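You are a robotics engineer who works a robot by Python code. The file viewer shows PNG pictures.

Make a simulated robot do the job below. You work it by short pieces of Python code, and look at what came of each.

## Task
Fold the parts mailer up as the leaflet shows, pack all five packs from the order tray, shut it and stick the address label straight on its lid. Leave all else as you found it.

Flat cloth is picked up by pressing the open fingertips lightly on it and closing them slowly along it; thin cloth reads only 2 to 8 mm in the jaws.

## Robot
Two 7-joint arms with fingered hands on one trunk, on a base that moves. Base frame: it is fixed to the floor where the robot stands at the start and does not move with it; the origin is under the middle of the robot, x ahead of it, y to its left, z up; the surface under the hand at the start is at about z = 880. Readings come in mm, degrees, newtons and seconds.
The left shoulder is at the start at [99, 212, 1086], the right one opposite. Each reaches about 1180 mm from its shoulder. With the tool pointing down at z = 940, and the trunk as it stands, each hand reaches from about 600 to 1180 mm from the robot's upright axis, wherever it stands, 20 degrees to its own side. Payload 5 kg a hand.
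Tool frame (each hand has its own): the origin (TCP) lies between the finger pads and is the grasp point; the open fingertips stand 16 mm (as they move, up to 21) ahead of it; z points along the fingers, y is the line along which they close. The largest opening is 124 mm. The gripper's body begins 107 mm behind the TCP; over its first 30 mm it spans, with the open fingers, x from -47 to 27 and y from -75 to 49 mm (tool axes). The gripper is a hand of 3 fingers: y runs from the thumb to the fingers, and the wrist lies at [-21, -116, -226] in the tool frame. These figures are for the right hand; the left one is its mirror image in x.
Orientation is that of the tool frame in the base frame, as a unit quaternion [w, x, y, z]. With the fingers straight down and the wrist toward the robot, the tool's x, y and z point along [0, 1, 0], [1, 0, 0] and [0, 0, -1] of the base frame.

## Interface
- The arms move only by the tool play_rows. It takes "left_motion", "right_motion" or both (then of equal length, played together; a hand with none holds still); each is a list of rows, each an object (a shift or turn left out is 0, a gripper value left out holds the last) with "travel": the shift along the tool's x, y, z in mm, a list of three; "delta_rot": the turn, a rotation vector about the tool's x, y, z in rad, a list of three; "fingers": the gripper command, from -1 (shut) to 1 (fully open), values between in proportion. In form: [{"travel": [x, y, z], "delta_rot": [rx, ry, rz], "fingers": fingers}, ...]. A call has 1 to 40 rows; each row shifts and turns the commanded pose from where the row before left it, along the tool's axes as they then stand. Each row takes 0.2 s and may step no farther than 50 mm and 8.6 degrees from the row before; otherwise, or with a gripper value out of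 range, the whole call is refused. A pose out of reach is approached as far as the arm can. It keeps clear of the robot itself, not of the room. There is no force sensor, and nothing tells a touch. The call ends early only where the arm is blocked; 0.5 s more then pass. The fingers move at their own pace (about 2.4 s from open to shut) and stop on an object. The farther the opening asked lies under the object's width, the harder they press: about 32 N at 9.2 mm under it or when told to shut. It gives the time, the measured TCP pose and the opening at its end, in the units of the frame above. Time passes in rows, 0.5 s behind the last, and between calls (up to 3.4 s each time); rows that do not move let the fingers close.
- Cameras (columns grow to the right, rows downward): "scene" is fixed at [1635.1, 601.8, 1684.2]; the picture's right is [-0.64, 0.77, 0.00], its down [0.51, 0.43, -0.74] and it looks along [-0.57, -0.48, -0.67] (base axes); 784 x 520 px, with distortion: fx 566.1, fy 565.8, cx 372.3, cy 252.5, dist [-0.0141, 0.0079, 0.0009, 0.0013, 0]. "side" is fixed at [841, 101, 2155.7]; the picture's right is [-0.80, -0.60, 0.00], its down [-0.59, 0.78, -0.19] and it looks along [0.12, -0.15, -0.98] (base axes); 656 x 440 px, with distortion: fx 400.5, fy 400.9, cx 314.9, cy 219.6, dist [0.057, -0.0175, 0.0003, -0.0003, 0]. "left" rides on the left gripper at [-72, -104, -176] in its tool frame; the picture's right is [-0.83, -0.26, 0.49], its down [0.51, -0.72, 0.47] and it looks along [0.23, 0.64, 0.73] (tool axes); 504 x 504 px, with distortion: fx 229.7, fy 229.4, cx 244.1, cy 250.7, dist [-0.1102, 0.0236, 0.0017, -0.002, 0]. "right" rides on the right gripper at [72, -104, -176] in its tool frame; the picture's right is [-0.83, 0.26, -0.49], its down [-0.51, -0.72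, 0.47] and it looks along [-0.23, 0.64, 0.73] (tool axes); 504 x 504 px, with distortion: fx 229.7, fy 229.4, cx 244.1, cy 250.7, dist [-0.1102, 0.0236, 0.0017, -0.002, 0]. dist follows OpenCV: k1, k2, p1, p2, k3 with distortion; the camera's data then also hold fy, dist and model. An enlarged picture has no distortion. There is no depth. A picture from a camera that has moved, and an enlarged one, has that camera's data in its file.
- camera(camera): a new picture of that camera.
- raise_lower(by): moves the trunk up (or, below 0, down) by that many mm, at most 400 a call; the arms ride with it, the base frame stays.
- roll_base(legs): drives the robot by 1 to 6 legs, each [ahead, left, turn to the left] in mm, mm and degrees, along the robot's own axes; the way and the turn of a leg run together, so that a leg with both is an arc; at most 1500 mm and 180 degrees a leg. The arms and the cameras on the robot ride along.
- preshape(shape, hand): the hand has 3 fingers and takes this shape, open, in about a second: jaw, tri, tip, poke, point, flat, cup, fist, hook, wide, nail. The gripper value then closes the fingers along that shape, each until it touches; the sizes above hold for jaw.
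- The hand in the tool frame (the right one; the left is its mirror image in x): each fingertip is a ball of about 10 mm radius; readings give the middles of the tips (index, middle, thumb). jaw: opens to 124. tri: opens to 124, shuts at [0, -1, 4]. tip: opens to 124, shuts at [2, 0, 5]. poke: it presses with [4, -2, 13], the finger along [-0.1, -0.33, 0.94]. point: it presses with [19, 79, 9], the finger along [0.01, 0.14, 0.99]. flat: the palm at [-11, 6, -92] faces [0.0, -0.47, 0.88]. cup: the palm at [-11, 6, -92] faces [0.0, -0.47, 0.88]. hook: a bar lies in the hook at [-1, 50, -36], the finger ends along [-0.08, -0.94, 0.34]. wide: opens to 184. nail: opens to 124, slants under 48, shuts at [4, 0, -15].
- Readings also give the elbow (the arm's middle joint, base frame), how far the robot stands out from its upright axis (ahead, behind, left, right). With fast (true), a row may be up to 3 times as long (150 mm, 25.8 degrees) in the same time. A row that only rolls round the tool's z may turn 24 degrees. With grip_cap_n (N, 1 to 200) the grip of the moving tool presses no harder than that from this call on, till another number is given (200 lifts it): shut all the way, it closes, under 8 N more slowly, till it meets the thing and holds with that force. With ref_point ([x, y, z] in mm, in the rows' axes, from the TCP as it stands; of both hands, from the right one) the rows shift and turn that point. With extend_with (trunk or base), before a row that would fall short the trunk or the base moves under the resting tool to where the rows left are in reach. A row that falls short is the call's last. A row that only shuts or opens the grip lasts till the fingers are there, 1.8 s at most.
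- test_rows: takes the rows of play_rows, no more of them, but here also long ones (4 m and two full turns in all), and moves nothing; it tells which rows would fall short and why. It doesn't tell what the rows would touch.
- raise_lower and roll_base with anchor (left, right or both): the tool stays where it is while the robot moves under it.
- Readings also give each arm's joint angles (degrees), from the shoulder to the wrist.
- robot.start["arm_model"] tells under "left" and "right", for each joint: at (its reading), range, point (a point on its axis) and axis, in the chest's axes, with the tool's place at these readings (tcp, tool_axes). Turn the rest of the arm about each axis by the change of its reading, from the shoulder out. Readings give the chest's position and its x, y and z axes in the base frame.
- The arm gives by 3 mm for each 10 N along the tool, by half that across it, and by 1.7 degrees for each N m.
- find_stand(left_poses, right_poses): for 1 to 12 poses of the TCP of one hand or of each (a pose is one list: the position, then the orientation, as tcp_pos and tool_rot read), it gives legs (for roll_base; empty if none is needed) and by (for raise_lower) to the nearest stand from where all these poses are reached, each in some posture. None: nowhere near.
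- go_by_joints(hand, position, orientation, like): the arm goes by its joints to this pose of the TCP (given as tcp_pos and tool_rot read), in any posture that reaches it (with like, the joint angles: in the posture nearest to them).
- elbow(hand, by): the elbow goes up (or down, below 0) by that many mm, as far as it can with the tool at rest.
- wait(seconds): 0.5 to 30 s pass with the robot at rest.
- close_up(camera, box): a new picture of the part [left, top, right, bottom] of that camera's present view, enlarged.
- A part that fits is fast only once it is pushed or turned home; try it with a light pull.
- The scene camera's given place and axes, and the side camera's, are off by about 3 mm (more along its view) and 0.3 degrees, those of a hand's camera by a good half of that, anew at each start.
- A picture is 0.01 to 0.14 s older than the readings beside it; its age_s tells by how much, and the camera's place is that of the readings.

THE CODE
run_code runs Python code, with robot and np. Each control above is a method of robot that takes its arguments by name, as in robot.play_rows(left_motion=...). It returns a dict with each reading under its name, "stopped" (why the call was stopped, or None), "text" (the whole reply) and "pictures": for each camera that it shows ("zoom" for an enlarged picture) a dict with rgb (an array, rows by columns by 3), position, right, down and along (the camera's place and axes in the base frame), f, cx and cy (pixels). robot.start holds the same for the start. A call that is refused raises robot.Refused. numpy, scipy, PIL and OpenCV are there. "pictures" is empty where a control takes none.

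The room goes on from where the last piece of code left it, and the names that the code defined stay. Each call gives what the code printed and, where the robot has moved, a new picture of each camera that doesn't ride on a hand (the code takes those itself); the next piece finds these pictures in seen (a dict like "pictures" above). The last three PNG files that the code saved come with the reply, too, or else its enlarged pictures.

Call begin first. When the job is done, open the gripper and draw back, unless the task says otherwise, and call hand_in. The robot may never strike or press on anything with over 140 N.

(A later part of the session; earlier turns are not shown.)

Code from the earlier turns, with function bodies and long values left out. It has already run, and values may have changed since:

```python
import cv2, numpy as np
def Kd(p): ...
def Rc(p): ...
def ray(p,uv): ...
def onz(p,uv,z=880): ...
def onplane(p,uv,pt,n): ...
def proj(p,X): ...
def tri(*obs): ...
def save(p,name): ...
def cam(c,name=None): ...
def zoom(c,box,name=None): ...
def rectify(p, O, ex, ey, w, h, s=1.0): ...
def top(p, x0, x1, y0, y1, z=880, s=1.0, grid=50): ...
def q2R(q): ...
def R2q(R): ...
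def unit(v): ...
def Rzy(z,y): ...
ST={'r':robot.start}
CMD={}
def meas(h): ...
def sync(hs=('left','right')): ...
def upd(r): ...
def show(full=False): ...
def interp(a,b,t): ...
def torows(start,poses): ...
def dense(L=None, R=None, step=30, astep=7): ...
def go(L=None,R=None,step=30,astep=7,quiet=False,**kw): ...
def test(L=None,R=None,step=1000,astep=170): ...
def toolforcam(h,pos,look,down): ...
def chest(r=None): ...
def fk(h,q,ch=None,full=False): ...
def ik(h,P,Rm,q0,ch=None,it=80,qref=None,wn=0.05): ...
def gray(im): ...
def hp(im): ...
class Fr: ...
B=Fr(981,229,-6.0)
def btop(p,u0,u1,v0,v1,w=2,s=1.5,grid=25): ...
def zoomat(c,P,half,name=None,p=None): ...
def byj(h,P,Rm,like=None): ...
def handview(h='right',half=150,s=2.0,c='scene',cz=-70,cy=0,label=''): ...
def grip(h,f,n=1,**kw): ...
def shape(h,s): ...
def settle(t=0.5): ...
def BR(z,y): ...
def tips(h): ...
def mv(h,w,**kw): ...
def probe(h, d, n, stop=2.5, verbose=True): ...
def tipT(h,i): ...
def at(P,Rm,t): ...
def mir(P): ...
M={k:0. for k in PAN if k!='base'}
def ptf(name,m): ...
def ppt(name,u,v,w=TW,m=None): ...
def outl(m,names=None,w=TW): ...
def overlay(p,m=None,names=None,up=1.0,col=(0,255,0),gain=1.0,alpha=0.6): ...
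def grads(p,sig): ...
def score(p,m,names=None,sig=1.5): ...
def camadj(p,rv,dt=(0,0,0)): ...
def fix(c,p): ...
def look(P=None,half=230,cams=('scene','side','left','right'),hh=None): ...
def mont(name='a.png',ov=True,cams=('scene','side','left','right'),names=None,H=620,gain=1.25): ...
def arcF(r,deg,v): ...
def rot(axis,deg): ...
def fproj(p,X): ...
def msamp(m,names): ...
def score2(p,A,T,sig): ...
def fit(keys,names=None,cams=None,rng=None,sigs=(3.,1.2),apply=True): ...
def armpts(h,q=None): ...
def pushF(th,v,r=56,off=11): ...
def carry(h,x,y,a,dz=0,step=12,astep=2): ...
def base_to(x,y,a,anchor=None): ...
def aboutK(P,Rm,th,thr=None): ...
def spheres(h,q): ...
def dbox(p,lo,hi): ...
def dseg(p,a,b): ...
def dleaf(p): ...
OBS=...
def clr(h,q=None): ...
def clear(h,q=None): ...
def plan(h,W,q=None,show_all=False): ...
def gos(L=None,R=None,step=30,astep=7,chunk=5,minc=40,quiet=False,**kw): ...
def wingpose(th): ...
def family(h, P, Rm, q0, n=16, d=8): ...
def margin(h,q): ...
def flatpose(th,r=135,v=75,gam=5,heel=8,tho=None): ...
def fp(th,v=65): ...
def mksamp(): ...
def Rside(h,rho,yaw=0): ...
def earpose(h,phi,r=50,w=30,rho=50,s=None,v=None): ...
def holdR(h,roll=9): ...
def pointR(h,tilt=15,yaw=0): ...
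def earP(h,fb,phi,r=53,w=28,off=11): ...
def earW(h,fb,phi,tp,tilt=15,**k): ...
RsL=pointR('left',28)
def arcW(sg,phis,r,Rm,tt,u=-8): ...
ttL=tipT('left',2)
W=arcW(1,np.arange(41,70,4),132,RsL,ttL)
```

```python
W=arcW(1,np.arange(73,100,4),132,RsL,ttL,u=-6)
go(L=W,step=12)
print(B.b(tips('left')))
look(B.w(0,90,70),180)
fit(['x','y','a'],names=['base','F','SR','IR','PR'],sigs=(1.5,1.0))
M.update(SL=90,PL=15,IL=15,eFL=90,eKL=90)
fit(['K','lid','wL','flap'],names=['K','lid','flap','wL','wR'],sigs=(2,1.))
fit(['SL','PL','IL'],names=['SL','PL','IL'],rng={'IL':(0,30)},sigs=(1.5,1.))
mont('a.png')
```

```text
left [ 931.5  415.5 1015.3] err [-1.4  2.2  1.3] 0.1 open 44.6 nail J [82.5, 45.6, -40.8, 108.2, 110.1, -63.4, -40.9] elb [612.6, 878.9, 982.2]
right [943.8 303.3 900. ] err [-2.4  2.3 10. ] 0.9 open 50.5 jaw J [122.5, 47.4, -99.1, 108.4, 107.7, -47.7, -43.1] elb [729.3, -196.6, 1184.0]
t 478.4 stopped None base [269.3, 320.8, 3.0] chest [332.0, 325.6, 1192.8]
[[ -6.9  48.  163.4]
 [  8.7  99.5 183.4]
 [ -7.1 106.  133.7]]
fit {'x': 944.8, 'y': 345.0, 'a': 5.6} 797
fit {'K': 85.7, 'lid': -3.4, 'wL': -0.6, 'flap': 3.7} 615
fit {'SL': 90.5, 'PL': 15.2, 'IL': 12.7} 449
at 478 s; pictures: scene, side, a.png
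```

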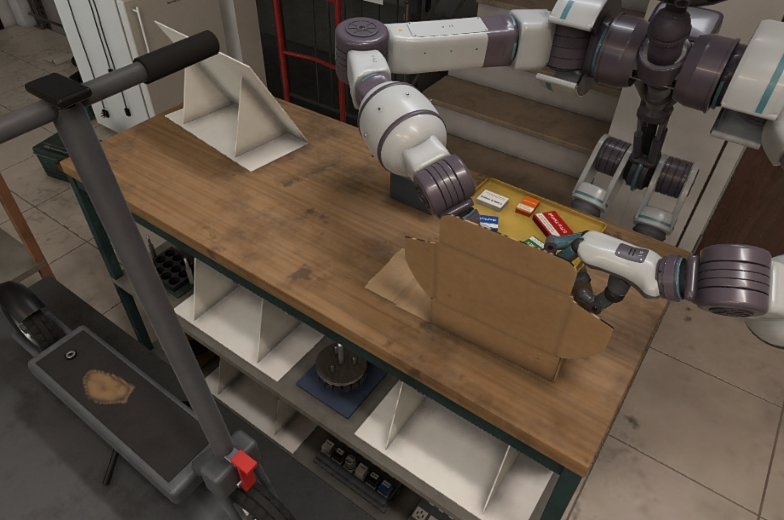

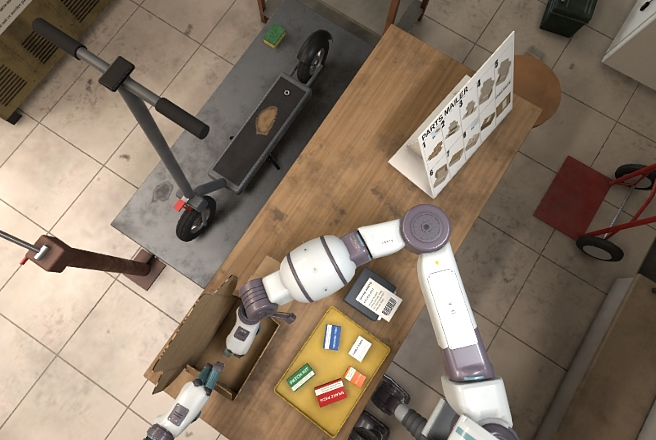

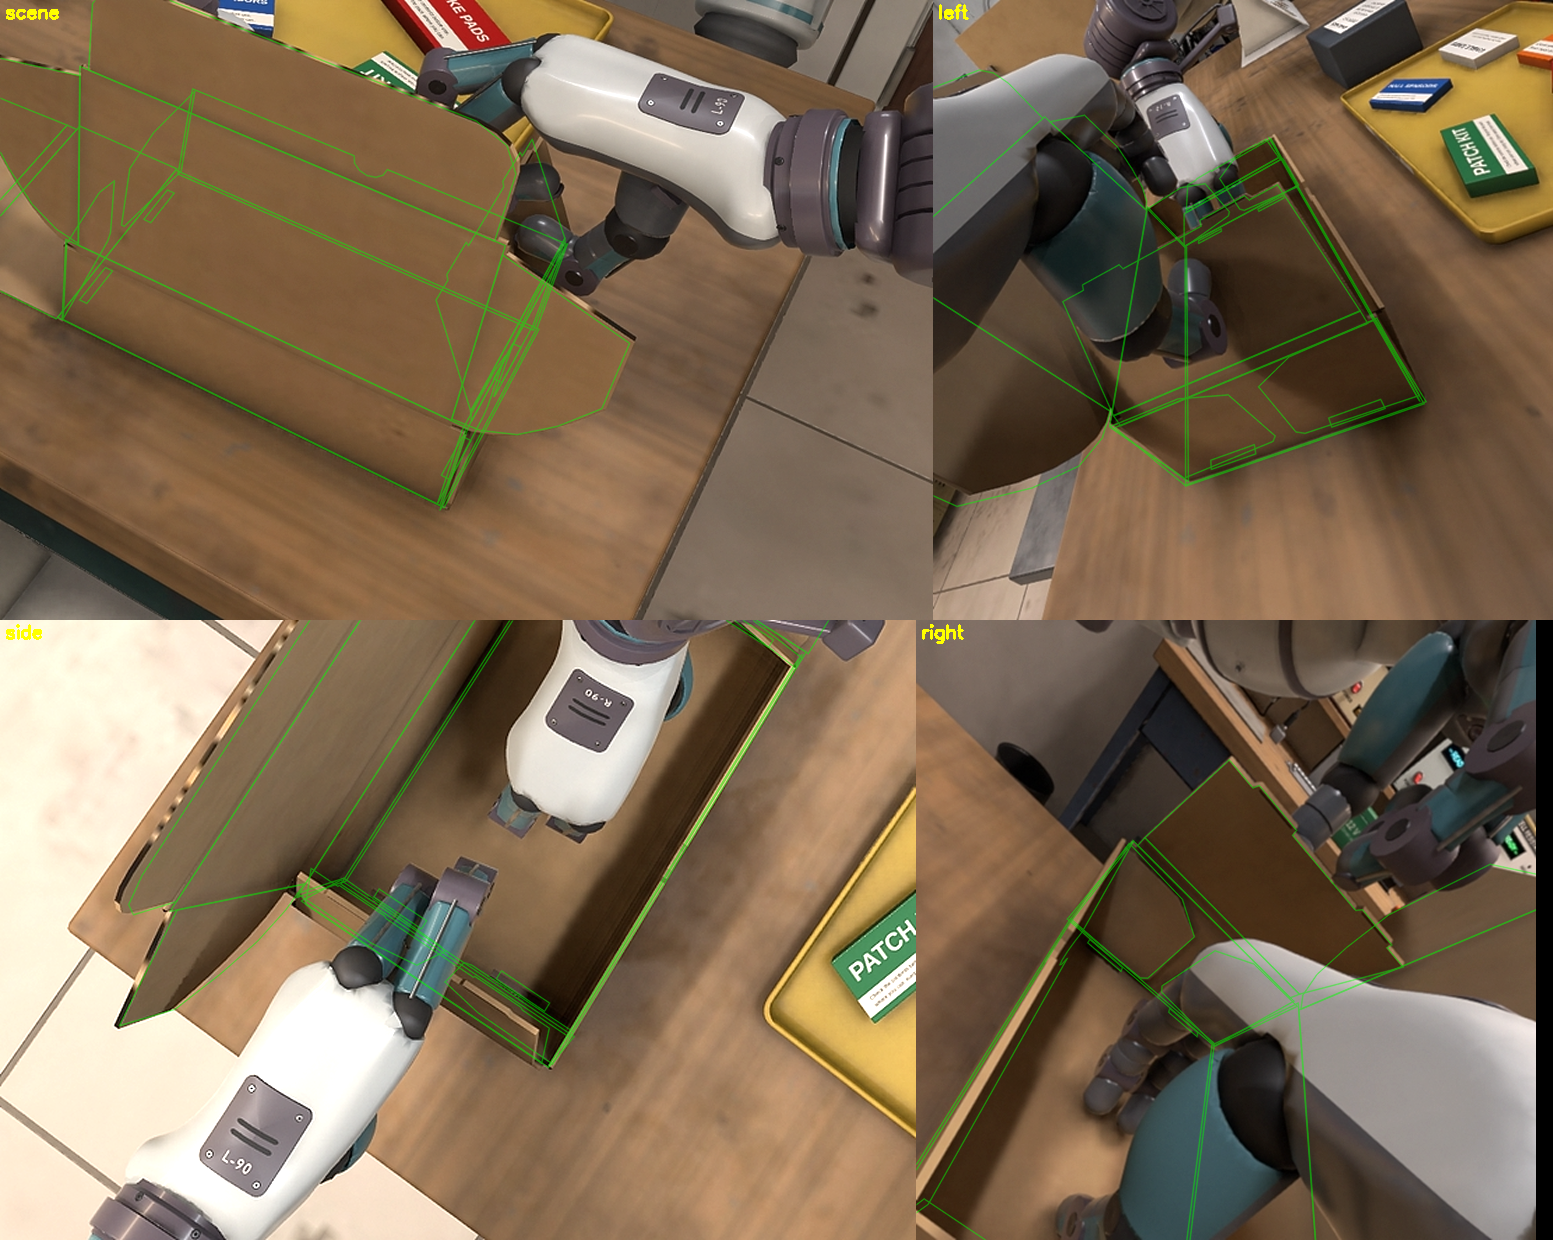

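```python
W=arcW(1,[101,104],132,RsL,ttL,u=-6)
go(L=W,step=12,quiet=True)
W=arcW(1,np.arange(96,41,-6),133,RsL,ttL,u=-6)
go(L=W,step=20)
print(B.b(tips('left')))
look(B.w(0,130,70),180)
M.update(SL=57,PL=3,IL=3,eFL=84,eKL=84)
fit(['x','y','a'],names=['base','F','SR','IR','PR'],sigs=(1.5,1.0))
fit(['SL','PL','IL'],names=['SL','PL','IL'],rng={'SL':(40,75),'IL':(-5,15)},sigs=(1.5,1.))
mont('a.png')
```

```text
left [923.4 526.  973.4] err [-0.8  0.2  1.4] 0.2 open 45.0 nail J [74.1, 54.1, -34.6, 104.9, 118.9, -67.5, -54.3] elb [542.4, 922.9, 986.5]
right [943.8 303.2 900. ] err [-2.4  2.2 10. ] 0.9 open 50.3 jaw J [122.5, 47.4, -99.1, 108.4, 107.7, -47.7, -43.1] elb [728.9, -196.9, 1184.3]
t 481.6 stopped None base [269.3, 320.8, 2.9] chest [331.9, 325.5, 1193.4]
[[ -5.9 160.8 121.6]
 [  9.  212.6 141.5]
 [ -7.2 220.7  91.9]]
fit {'x': 944.5, 'y': 345.8, 'a': 6.4} 725
fit {'SL': 51.9, 'PL': 1.3, 'IL': 2.7} 468
at 482 s; pictures: scene, side, a.png
```

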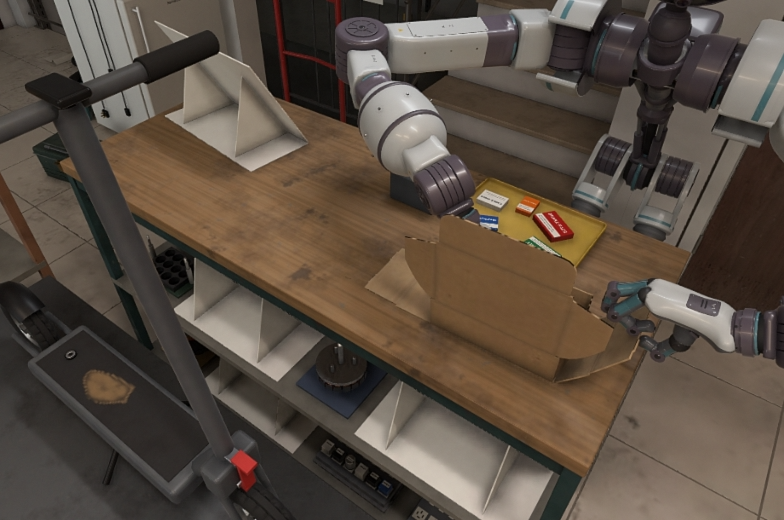

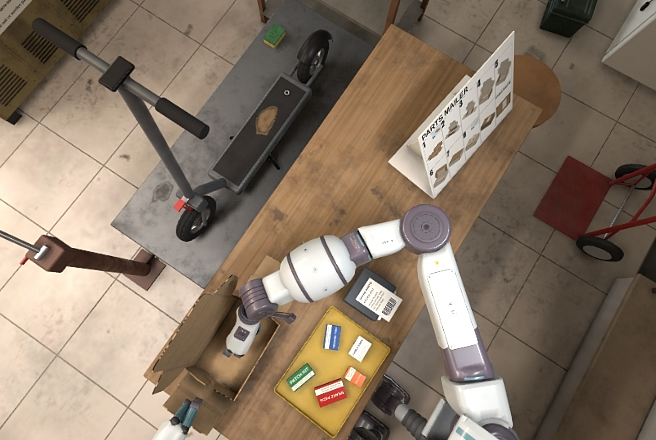

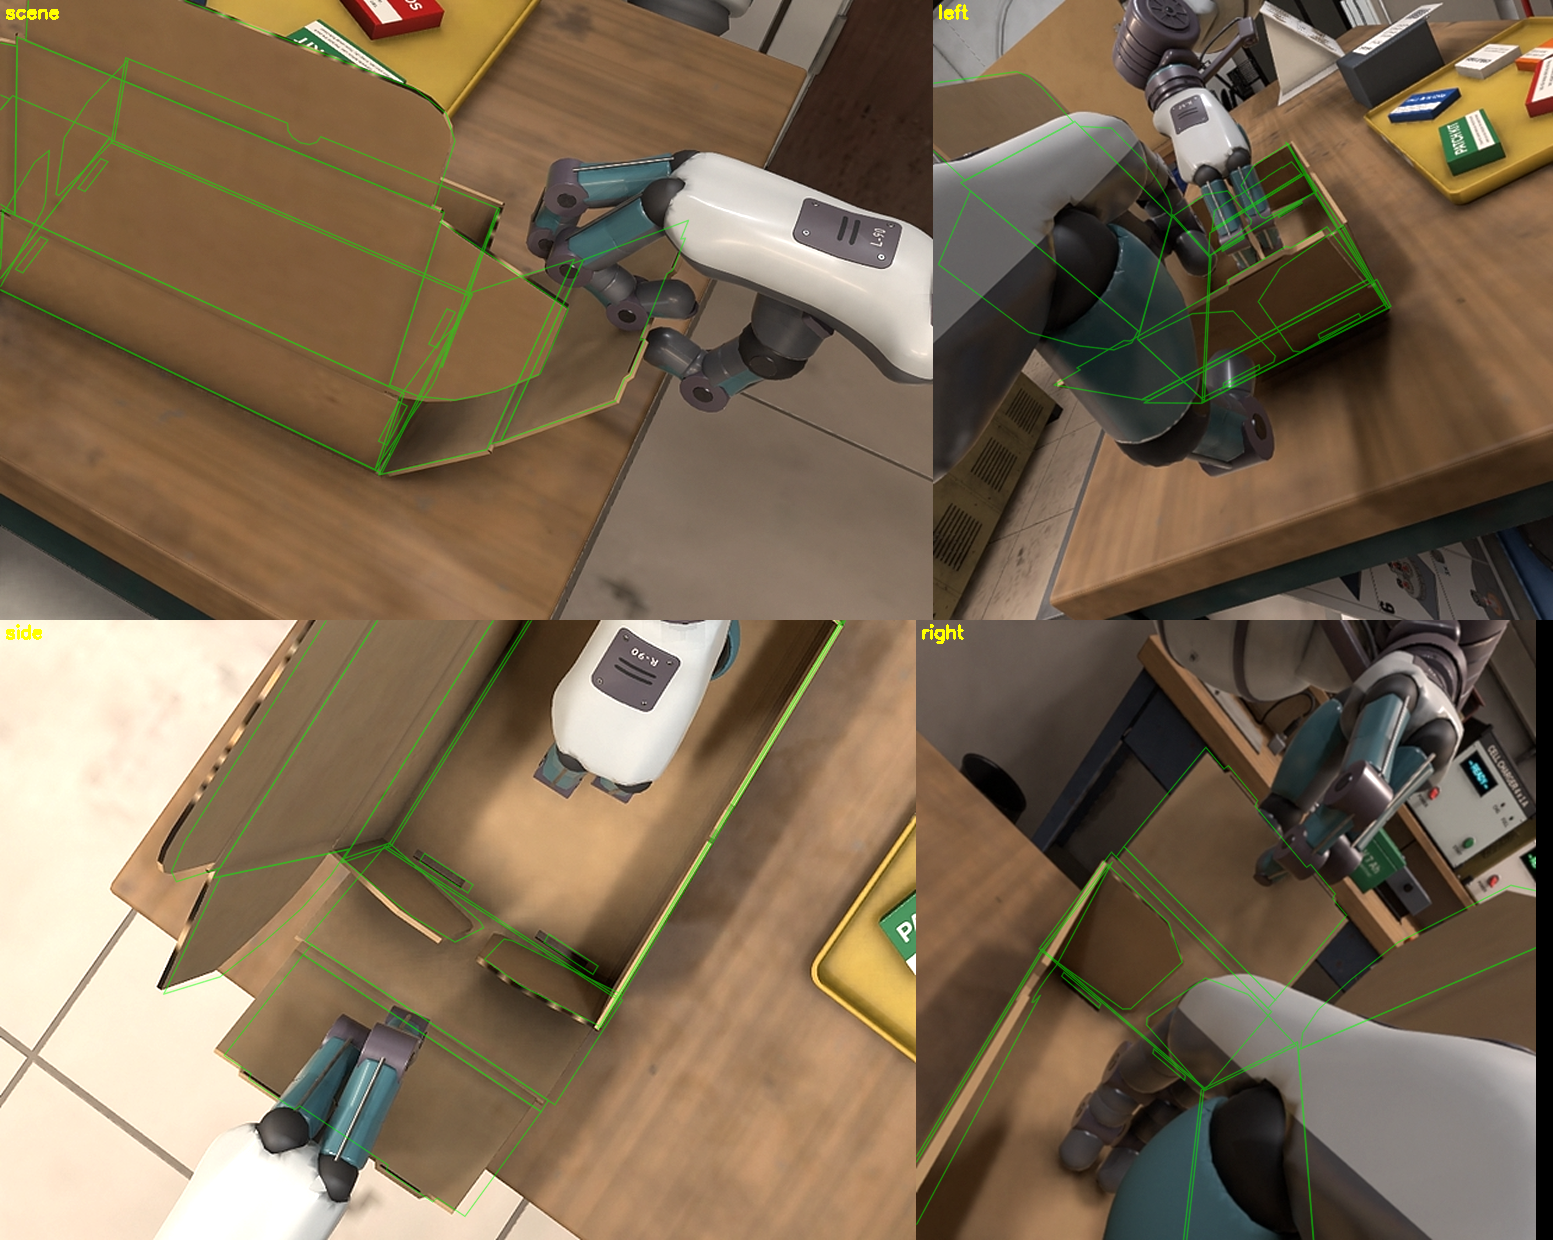

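```python
go(L=[at(B.w(-6,v,w),RsL,ttL) for v,w in [(238,98),(246,140),(345,140)]],step=20)
shape('left','jaw')
JT={}
for f in (0.3,-0.1,-0.5,-0.8,0.3):
    grip('left',f); settle(0.5); JT[f]=(np.array(ST['r']['left_fingertips']),ST['r']['left_opening']); print(f,JT[f])
print(OBS.keys())
print(B.d(0,1,0), RsL)
```

```text
left [ 905.   651.7 1020.5] err [-2.1  0.6 -0.1] 0.2 open 45.0 nail J [72.6, 63.0, -28.0, 99.1, 129.5, -76.8, -61.7] elb [494.9, 962.8, 1032.5]
right [943.8 303.2 900. ] err [-2.4  2.2 10. ] 0.9 open 50.3 jaw J [122.4, 47.3, -99.2, 108.3, 107.6, -47.6, -43.2] elb [728.9, -196.9, 1184.3]
t 484.0 stopped None base [269.3, 320.8, 2.9] chest [331.3, 325.9, 1194.2]
0.3 (array([[ -8.9,  49.1,   4.9],
       [ 15.1,  49.8,   4.9],
       [  0. , -51.7,   4.4]]), 80.4)
-0.1 (array([[ -8.6,  36.8,   5.3],
       [ 14.8,  37.6,   5.3],
       [ -0.4, -39.2,   2.6]]), 55.7)
-0.5 (array([[ -8.5,  25.3,   4.5],
       [ 15.2,  25. ,   5.9],
       [  0.4, -25.2,   3.6]]), 30.6)
-0.8 (array([[ -8. ,  16.2,   5.2],
       [ 14.8,  16. ,   5.4],
       [ -0.6, -17. ,   2.7]]), 13.5)
0.3 (array([[ -9.4,  48.5,   5.5],
       [ 16.3,  49.8,   4.9],
       [  0. , -50.7,   2.4]]), 77.2)
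dict_keys(['table', 'disp', 'tray', 'leaf', 'scoot'])
[-0.1  1.   0. ] [[ 1.   0.1  0.1]
 [ 0.1 -0.9 -0.5]
 [-0.   0.5 -0.9]]
at 495 s; pictures: scene, side
```

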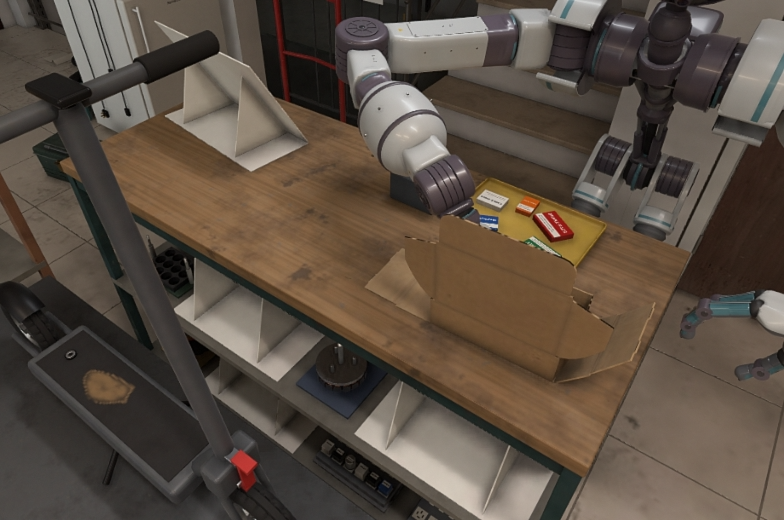

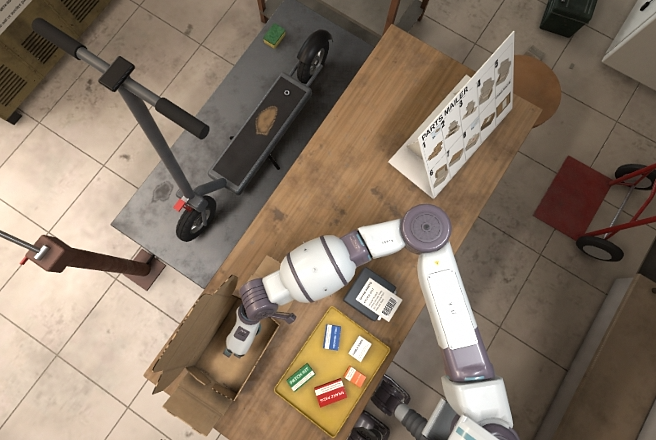

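```python
def sidepose(h,fv,fw,tilt,spread,u=-4):
    sg=1 if h=='left' else -1
    Rm=pointR(h,tilt,yaw=M['a']); t=np.array([3.3*sg,spread/2-0.5,5.])
    P,Rm=at(B.w(u,sg*fv,fw),Rm,t); return (P,Rm,float(np.clip((spread-20)/62-1,-1,1)))
def rollpt(psi,s=52,off=11.3):
    a=np.radians(90+psi/2);h2=np.array([120.5,74.9])+7.5*np.array([np.cos(a),np.sin(a)])
    a=np.radians(90+psi);d=np.array([np.cos(a),np.sin(a)]);n=np.array([np.sin(a),-np.cos(a)])
    return h2+s*d+off*n
def rollW(h,psis,u=-4,tv=133.):
    W=[]
    for psi in psis:
        fv,fw=rollpt(psi)
        tilt=float(np.interp(psi,[0,30,90,120,150,160],[38,35,30,16,3,0]))
        sp=82. if psi<=90 else min(82,(tv-fv)/np.cos(np.radians(tilt)))
        W.append(sidepose(h,fv,fw,tilt,sp,u))
    return W
def pushW(h,phis,r=127,u=-4):
    return [sidepose(h,120.5+r*np.cos(np.radians(p)),2.4+r*np.sin(np.radians(p)),38,82,u) for p in phis]
print(rollpt(20),rollpt(30))
M.update(x=944.3,y=346,a=6.2);B.set(944.3,346,6.2)
W0=[sidepose('left',275,85,38,82),sidepose('left',232,78,38,82)]+pushW('left',np.arange(40,90,6),r=130)
W1=rollW('left',np.arange(20,91,10))
plan('left',W0+W1+rollW('left',np.arange(100,181,10)))
for w,ps in zip(rollW('left',np.arange(20,181,10)),np.arange(20,181,10)):
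    sp=(w[2]+1)*62+20; print(ps,rollpt(ps),round(sp,1),B.b(w[0]+w[1]@np.array([0,-sp/2,3])))
go(L=W0[:2],step=25,quiet=True)
go(L=W0[2:]+W1,step=12)
print(B.b(tips('left')))
look(B.w(0,90,70),180)
M.update(SL=90,PL=45,IL=45,eFL=90,eKL=90)
fit(['x','y','a'],names=['base','F','SR','IR','PR'],sigs=(1.5,1.0),apply=False)
fit(['SL','PL','IL'],names=['SL','PL','IL'],rng={'IL':(30,60)},sigs=(1.5,1.))
mont('a.png')
```

```text
[112. 135.] [102.3 132.8]
plan left err 0.0 endq [ 90.6  48.3 -57.1 110.3  90.6 -71.7 -26.9] elbow [ 622.8  890.8 1028.5] {'table': (124, 'wrist')}
20 [112. 135.] 82.0 [-14.5 178.4  88.7]
30 [102.3 132.8] 82.0 [-14.6 169.5  87.7]
40 [ 93.2 129. ] 82.0 [-14.7 161.   84.9]
50 [ 84.8 123.8] 82.0 [-14.8 153.2  80.7]
60 [ 77.4 117.2] 82.0 [-14.8 146.4  75.1]
70 [ 71.2 109.4] 82.0 [-14.9 140.8  68.4]
80 [ 66.4 100.8] 82.0 [-14.9 136.7  60.7]
90 [63.2 91.5] 82.0 [-15.  134.   52.5]
100 [61.6 81.8] 79.0 [-15.  132.6  50. ]
110 [61.6 72. ] 76.3 [-15.  132.5  47.2]
120 [63.3 62.4] 72.5 [-14.8 132.3  44.5]
130 [66.6 53.3] 67.8 [-14.4 132.2  41.7]
140 [71.4 44.9] 62.1 [-13.9 132.   39. ]
150 [77.5 37.5] 55.6 [-13.2 131.9  36.6]
160 [84.7 31.2] 48.3 [-12.4 131.9  33.2]
170 [92.9 26.3] 40.1 [-11.6 131.9  28.3]
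180 [101.7  22.9] 31.3 [-10.6 132.   24.9]
left [920.6 441.6 958.7] err [-1.6 -2.8  3.1] 0.5 open 62.2 jaw J [74.5, 52.1, -41.2, 111.9, 110.2, -53.1, -44.4] elb [554.6, 911.1, 974.7]
right [943.9 303.1 900. ] err [-2.3  2.1 10. ] 0.9 open 50.3 jaw J [122.4, 47.3, -99.2, 108.3, 107.6, -47.7, -43.2] elb [728.9, -196.9, 1184.3]
t 502.0 stopped None base [269.3, 320.7, 2.9] chest [332.5, 325.9, 1193.5]
[[-16.7  59.6  95.7]
 [  5.8  62.8  94.3]
 [-16.3 132.2  53.4]]
fit {'x': 943.6, 'y': 346.8, 'a': 6.0} 725
fit {'SL': 91.5, 'PL': 44.8, 'IL': 45.3} 424
at 502 s; pictures: scene, side, a.png
```

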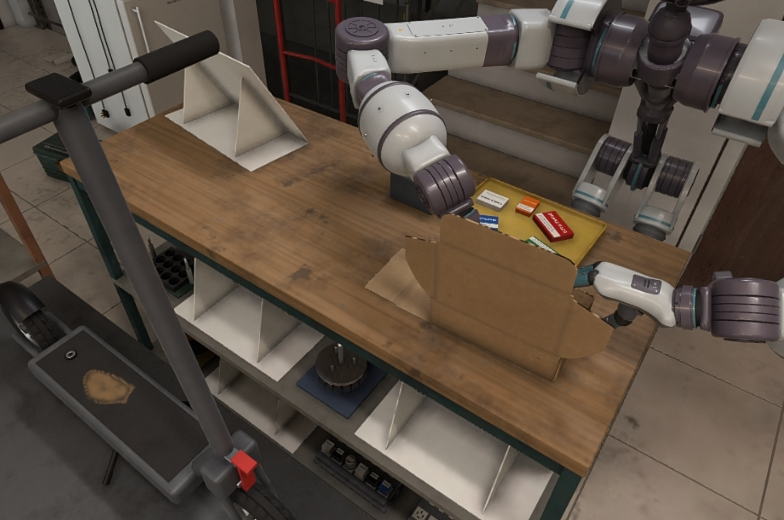

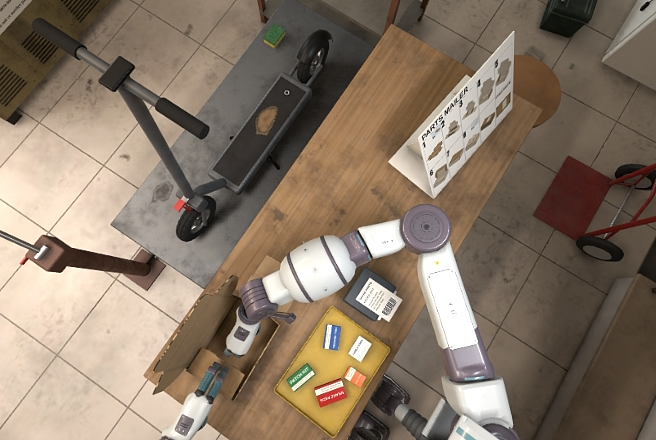

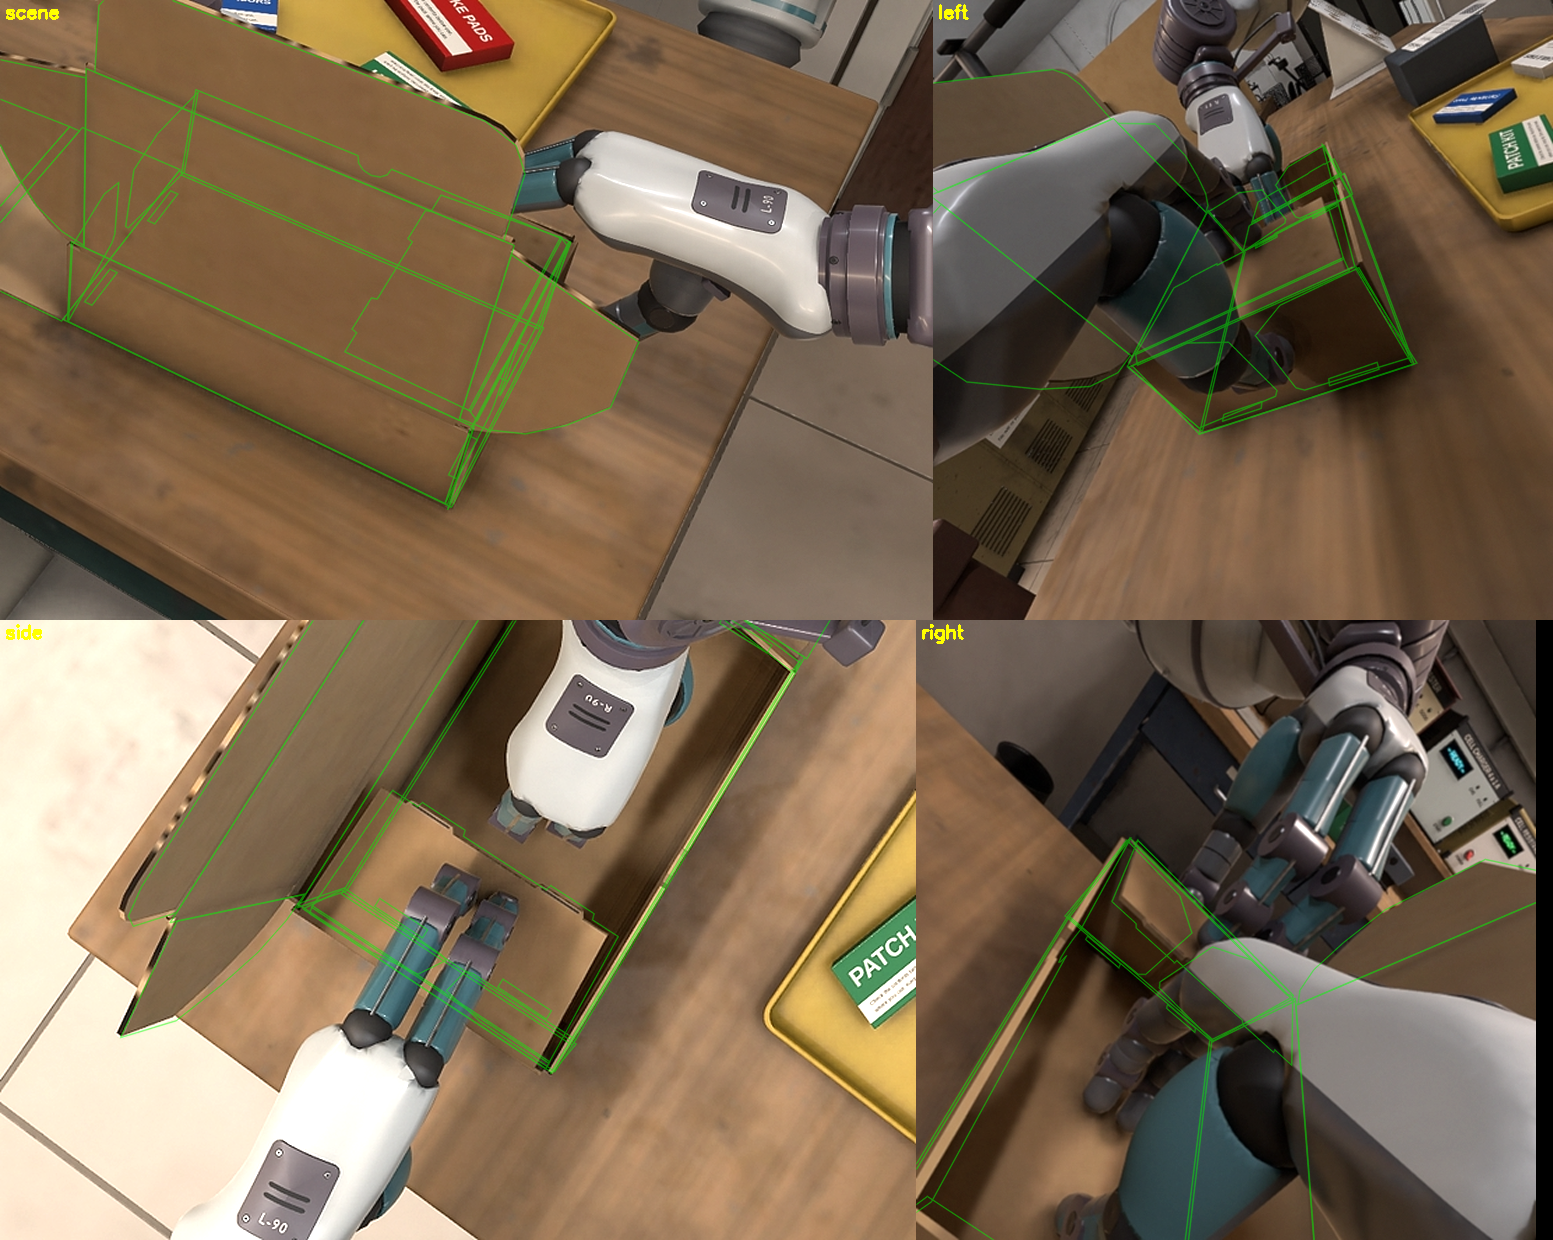

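```python
def sidepose(h,fv,fw,tilt,spread,u=-4,yaw=0):
    sg=1 if h=='left' else -1
    Rm=pointR(h,tilt,yaw=yaw); t=np.array([3.3*sg,spread/2-0.5,5.])
    P,Rm=at(B.w(u,sg*fv,fw),Rm,t); return (P,Rm,float(np.clip((spread-20)/62-1,-1,1)))
fv,fw=rollpt(90)
go(L=[sidepose('left',fv,fw,30,82,u=-2)],astep=3,quiet=True)
go(L=rollW('left',[102,114,126,136,146,155],u=-1),step=6,astep=4)
print(B.b(tips('left')))
look(B.w(0,90,50),150)
M.update(SL=90,PL=78,IL=78)
fit(['x','y','a'],names=['base','F','SR','IR','PR'],sigs=(1.5,1.0),apply=False)
mont('a.png')
```

```text
left [929.8 449.6 921.1] err [ 1.3 -1.9  2.6] 0.3 open 38.5 jaw J [90.5, 46.1, -55.1, 107.8, 94.7, -74.4, -33.8] elb [638.7, 880.5, 1023.3]
right [943.9 302.9 900. ] err [-2.3  1.9 10. ] 0.9 open 50.3 jaw J [122.4, 47.3, -99.2, 108.3, 107.6, -47.6, -43.1] elb [728.9, -196.9, 1184.3]
t 505.7 stopped None base [269.3, 320.7, 2.9] chest [331.5, 324.9, 1194.0]
[[-11.4  75.9  37.2]
 [ 12.   74.8  36.7]
 [ -3.9 130.8  37. ]]
fit {'x': 943.9, 'y': 346.1, 'a': 5.9} 671
at 506 s; pictures: scene, side, a.png
```

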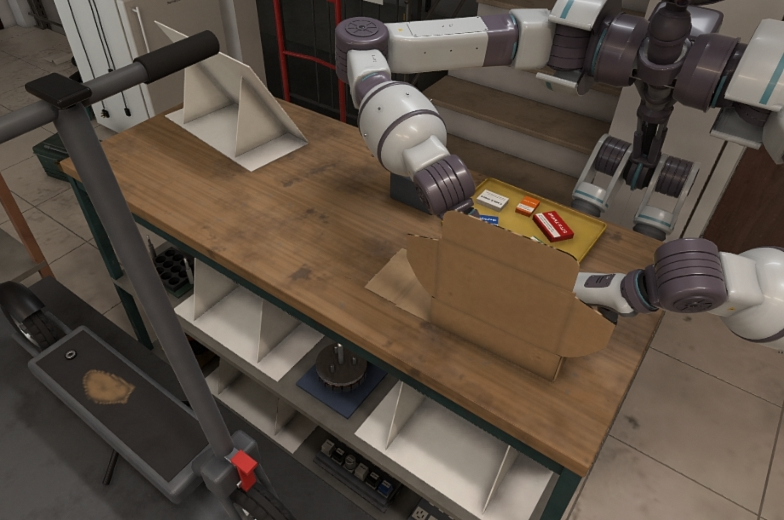

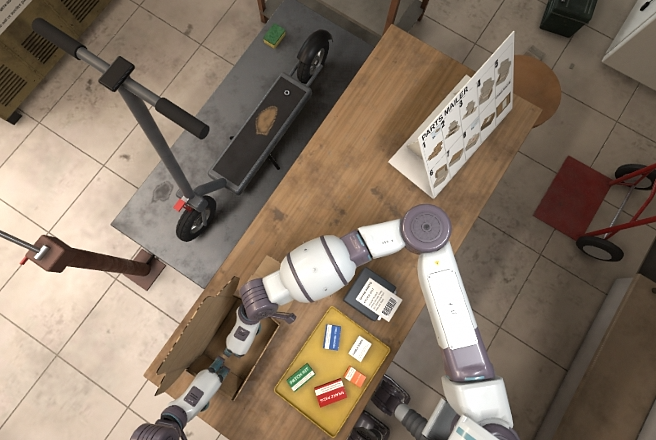

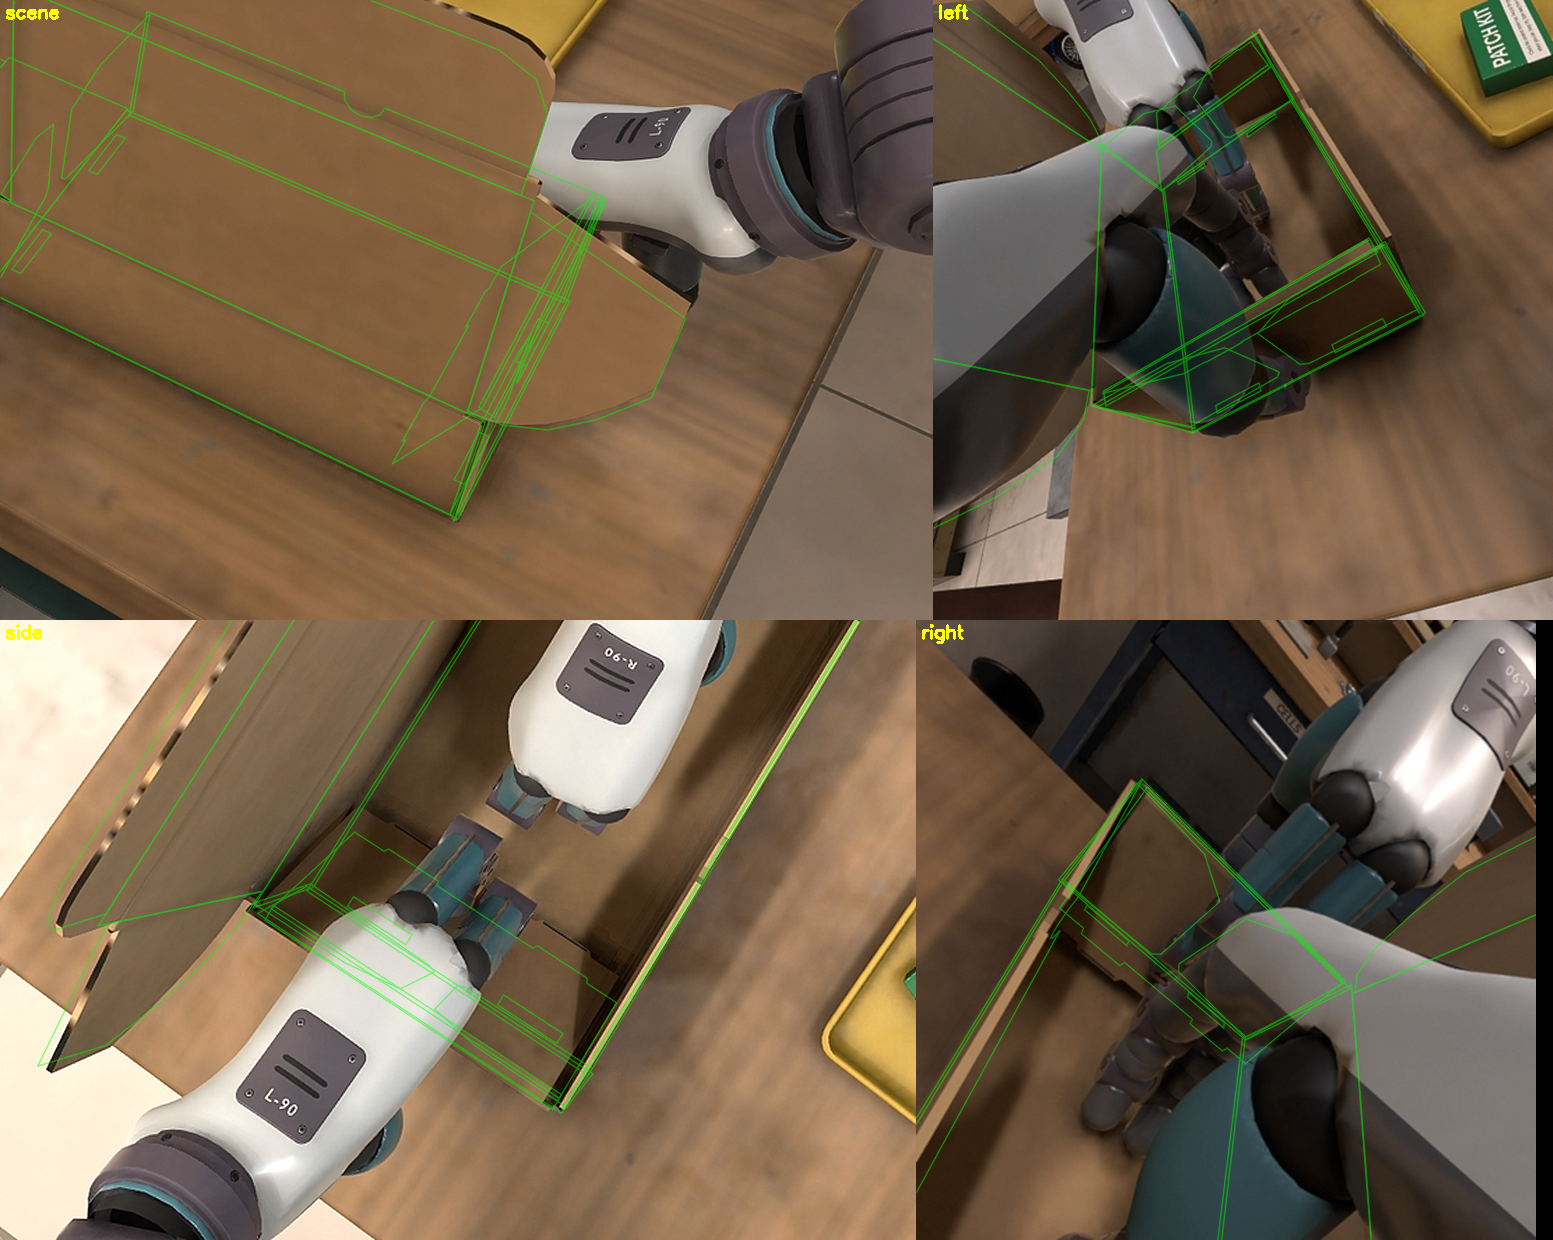

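```python
W=[sidepose('left',fv,fw,0,133-fv,u=-1) for fv,fw in [(87,30),(93,27),(99,25),(104,25)]]
go(L=W,step=4,astep=4)
print(B.b(tips('left')))
P,Rm=CMD['left']
go(L=[(B.w(-4.3,117.5,30),Rm,-0.95)],step=2,grip_cap_n=30); settle(0.6); show()
print(B.b(tips('left')))
look(B.w(0,100,40),130)
M.update(SL=90,PL=90,IL=90)
mont('a.png')
```

```text
left [928.  457.4 914.3] err [ 0.7 -5.4  4.3] 0.5 open 28.1 jaw J [91.1, 46.8, -56.3, 107.7, 94.5, -74.5, -34.3] elb [635.1, 877.2, 1027.1]
right [945.8 299.8 898.8] err [-0.4 -1.2  8.8] 0.8 open 50.4 jaw J [122.4, 47.3, -99.2, 108.3, 107.6, -47.6, -43.1] elb [728.9, -196.9, 1184.3]
t 507.5 stopped None base [269.4, 320.7, 2.9] chest [332.7, 323.4, 1193.7]
[[-13.9  88.6  30.1]
 [ 10.7  88.8  30.4]
 [ -4.9 128.7  31.8]]
left [927.5 457.5 914.5] err [ 0.2 -4.8  4.5] 0.5 open 26.8 jaw J [91.1, 46.8, -56.3, 107.7, 94.6, -74.5, -34.3] elb [635.1, 877.2, 1027.1]
right [945.8 299.9 898.8] err [-0.4 -1.1  8.8] 0.8 open 50.4 jaw J [122.4, 47.3, -99.2, 108.3, 107.6, -47.6, -43.1] elb [728.9, -196.9, 1184.3]
t 508.2 stopped None base [269.4, 320.7, 2.9] chest [332.8, 323.5, 1193.6]
left [927.5 457.5 914.3] err [ 0.2 -4.8  4.3] 0.6 open 26.7 jaw J [91.1, 46.8, -56.3, 107.7, 94.6, -74.5, -34.3] elb [635.1, 877.2, 1027.1]
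right [945.8 300.  898.8] err [-0.4 -1.   8.8] 0.8 open 50.4 jaw J [122.4, 47.3, -99.2, 108.3, 107.6, -47.6, -43.1] elb [728.9, -196.9, 1184.3]
t 508.8 stopped None base [269.3, 320.7, 2.9] chest [332.7, 323.5, 1193.6]
[[-12.6  89.4  31.1]
 [ 11.2  88.   30.6]
 [ -5.6 127.4  33.3]]
at 509 s; pictures: scene, side, a.png
```

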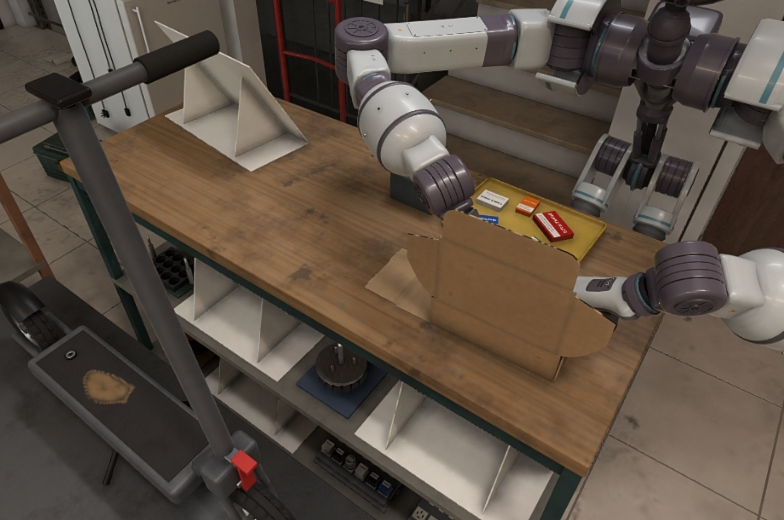

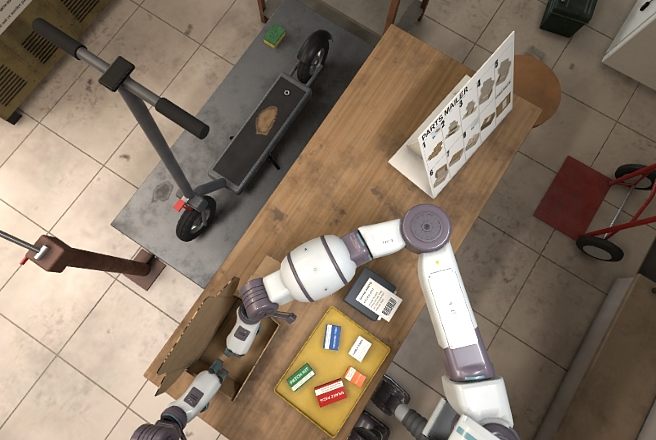

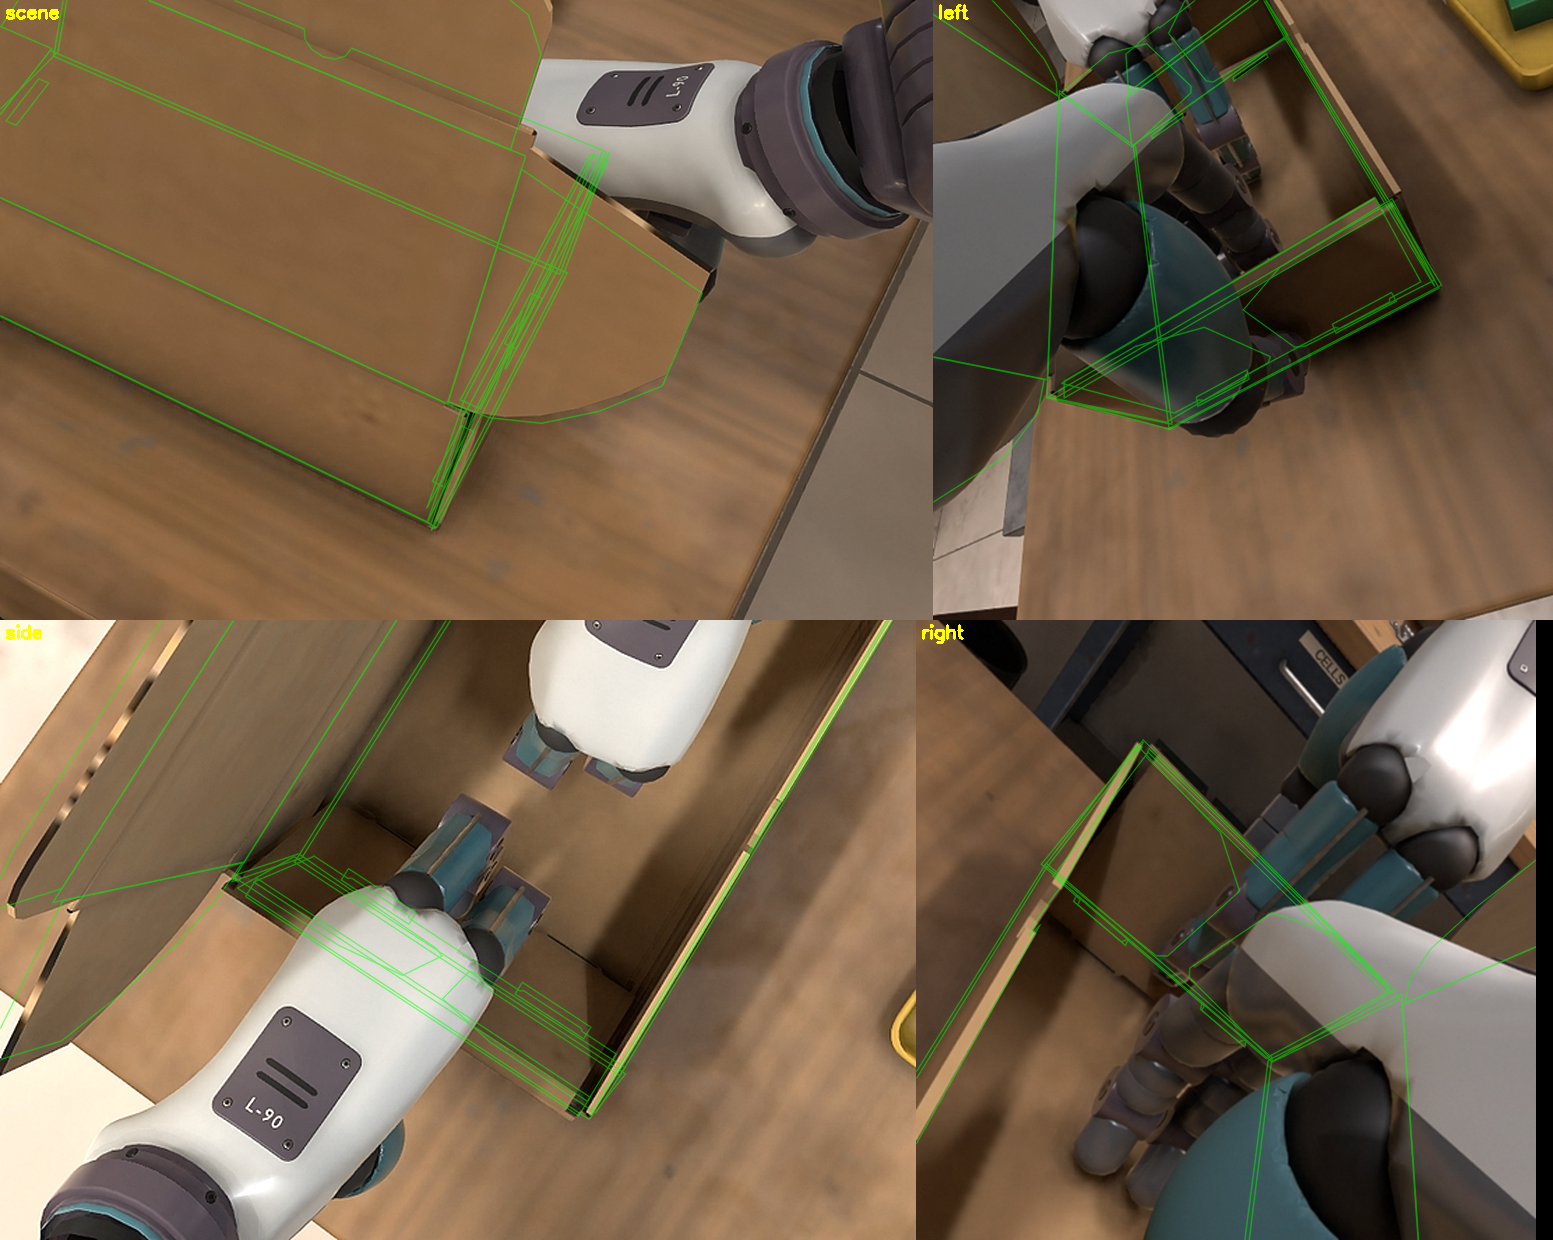

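```python
P,Rm=CMD['left']
go(L=[(B.w(-4.3,108,31),Rm,-0.35)],step=3,quiet=True,grip_cap_n=200); settle(0.5)
print(ST['r']['left_opening'],B.b(tips('left')))
go(L=[(B.w(-4.3,104,20),Rm)],step=3,quiet=True)
print(ST['r']['left_opening'],B.b(tips('left')),meas('left')[0]-CMD['left'][0])
go(L=[(B.w(-4.3,110,20),Rm,-1)],step=2,quiet=True); settle(0.5)
print(ST['r']['left_opening'],B.b(tips('left')),meas('left')[0]-CMD['left'][0])
go(L=[(B.w(-4.3,115,25),Rm,-1)],step=2,quiet=True); settle(0.5)
print(ST['r']['left_opening'],B.b(tips('left')),meas('left')[0]-CMD['left'][0])
show()
look(B.w(0,100,30),110)
mont('a.png',ov=False,gain=1.6)
```

```text
44.1 [[-14.7  74.2  27.6]
 [ 11.6  72.9  27.1]
 [ -5.7 137.5  28.8]]
42.6 [[-13.1  74.   14.7]
 [ 11.8  73.3  15.1]
 [ -4.9 136.6  15.7]] [-0.2  1.2 -0.7]
32.2 [[-13.4  79.2  17.8]
 [ 12.5  78.7  17.1]
 [ -3.4 129.5  18.3]] [0.3 0.5 2.2]
14.9 [[-11.2  96.   19.8]
 [ 11.5  94.2  20.7]
 [ -3.8 118.7  22.6]] [ 0.2 -0.3 -1.6]
left [927.8 459.6 903.4] err [ 0.2 -0.3 -1.6] 0.3 open 14.9 jaw J [90.4, 46.6, -56.5, 107.6, 93.6, -74.6, -34.4] elb [631.8, 880.3, 1019.4]
right [945.6 301.2 899.3] err [-0.6  0.2  9.3] 0.8 open 51.0 jaw J [122.5, 47.4, -99.1, 108.3, 107.7, -47.8, -43.2] elb [729.4, -194.5, 1189.2]
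t 515.3 stopped None base [269.3, 320.7, 2.9] chest [333.9, 325.1, 1193.4]
at 515 s; pictures: scene, side, a.png
```

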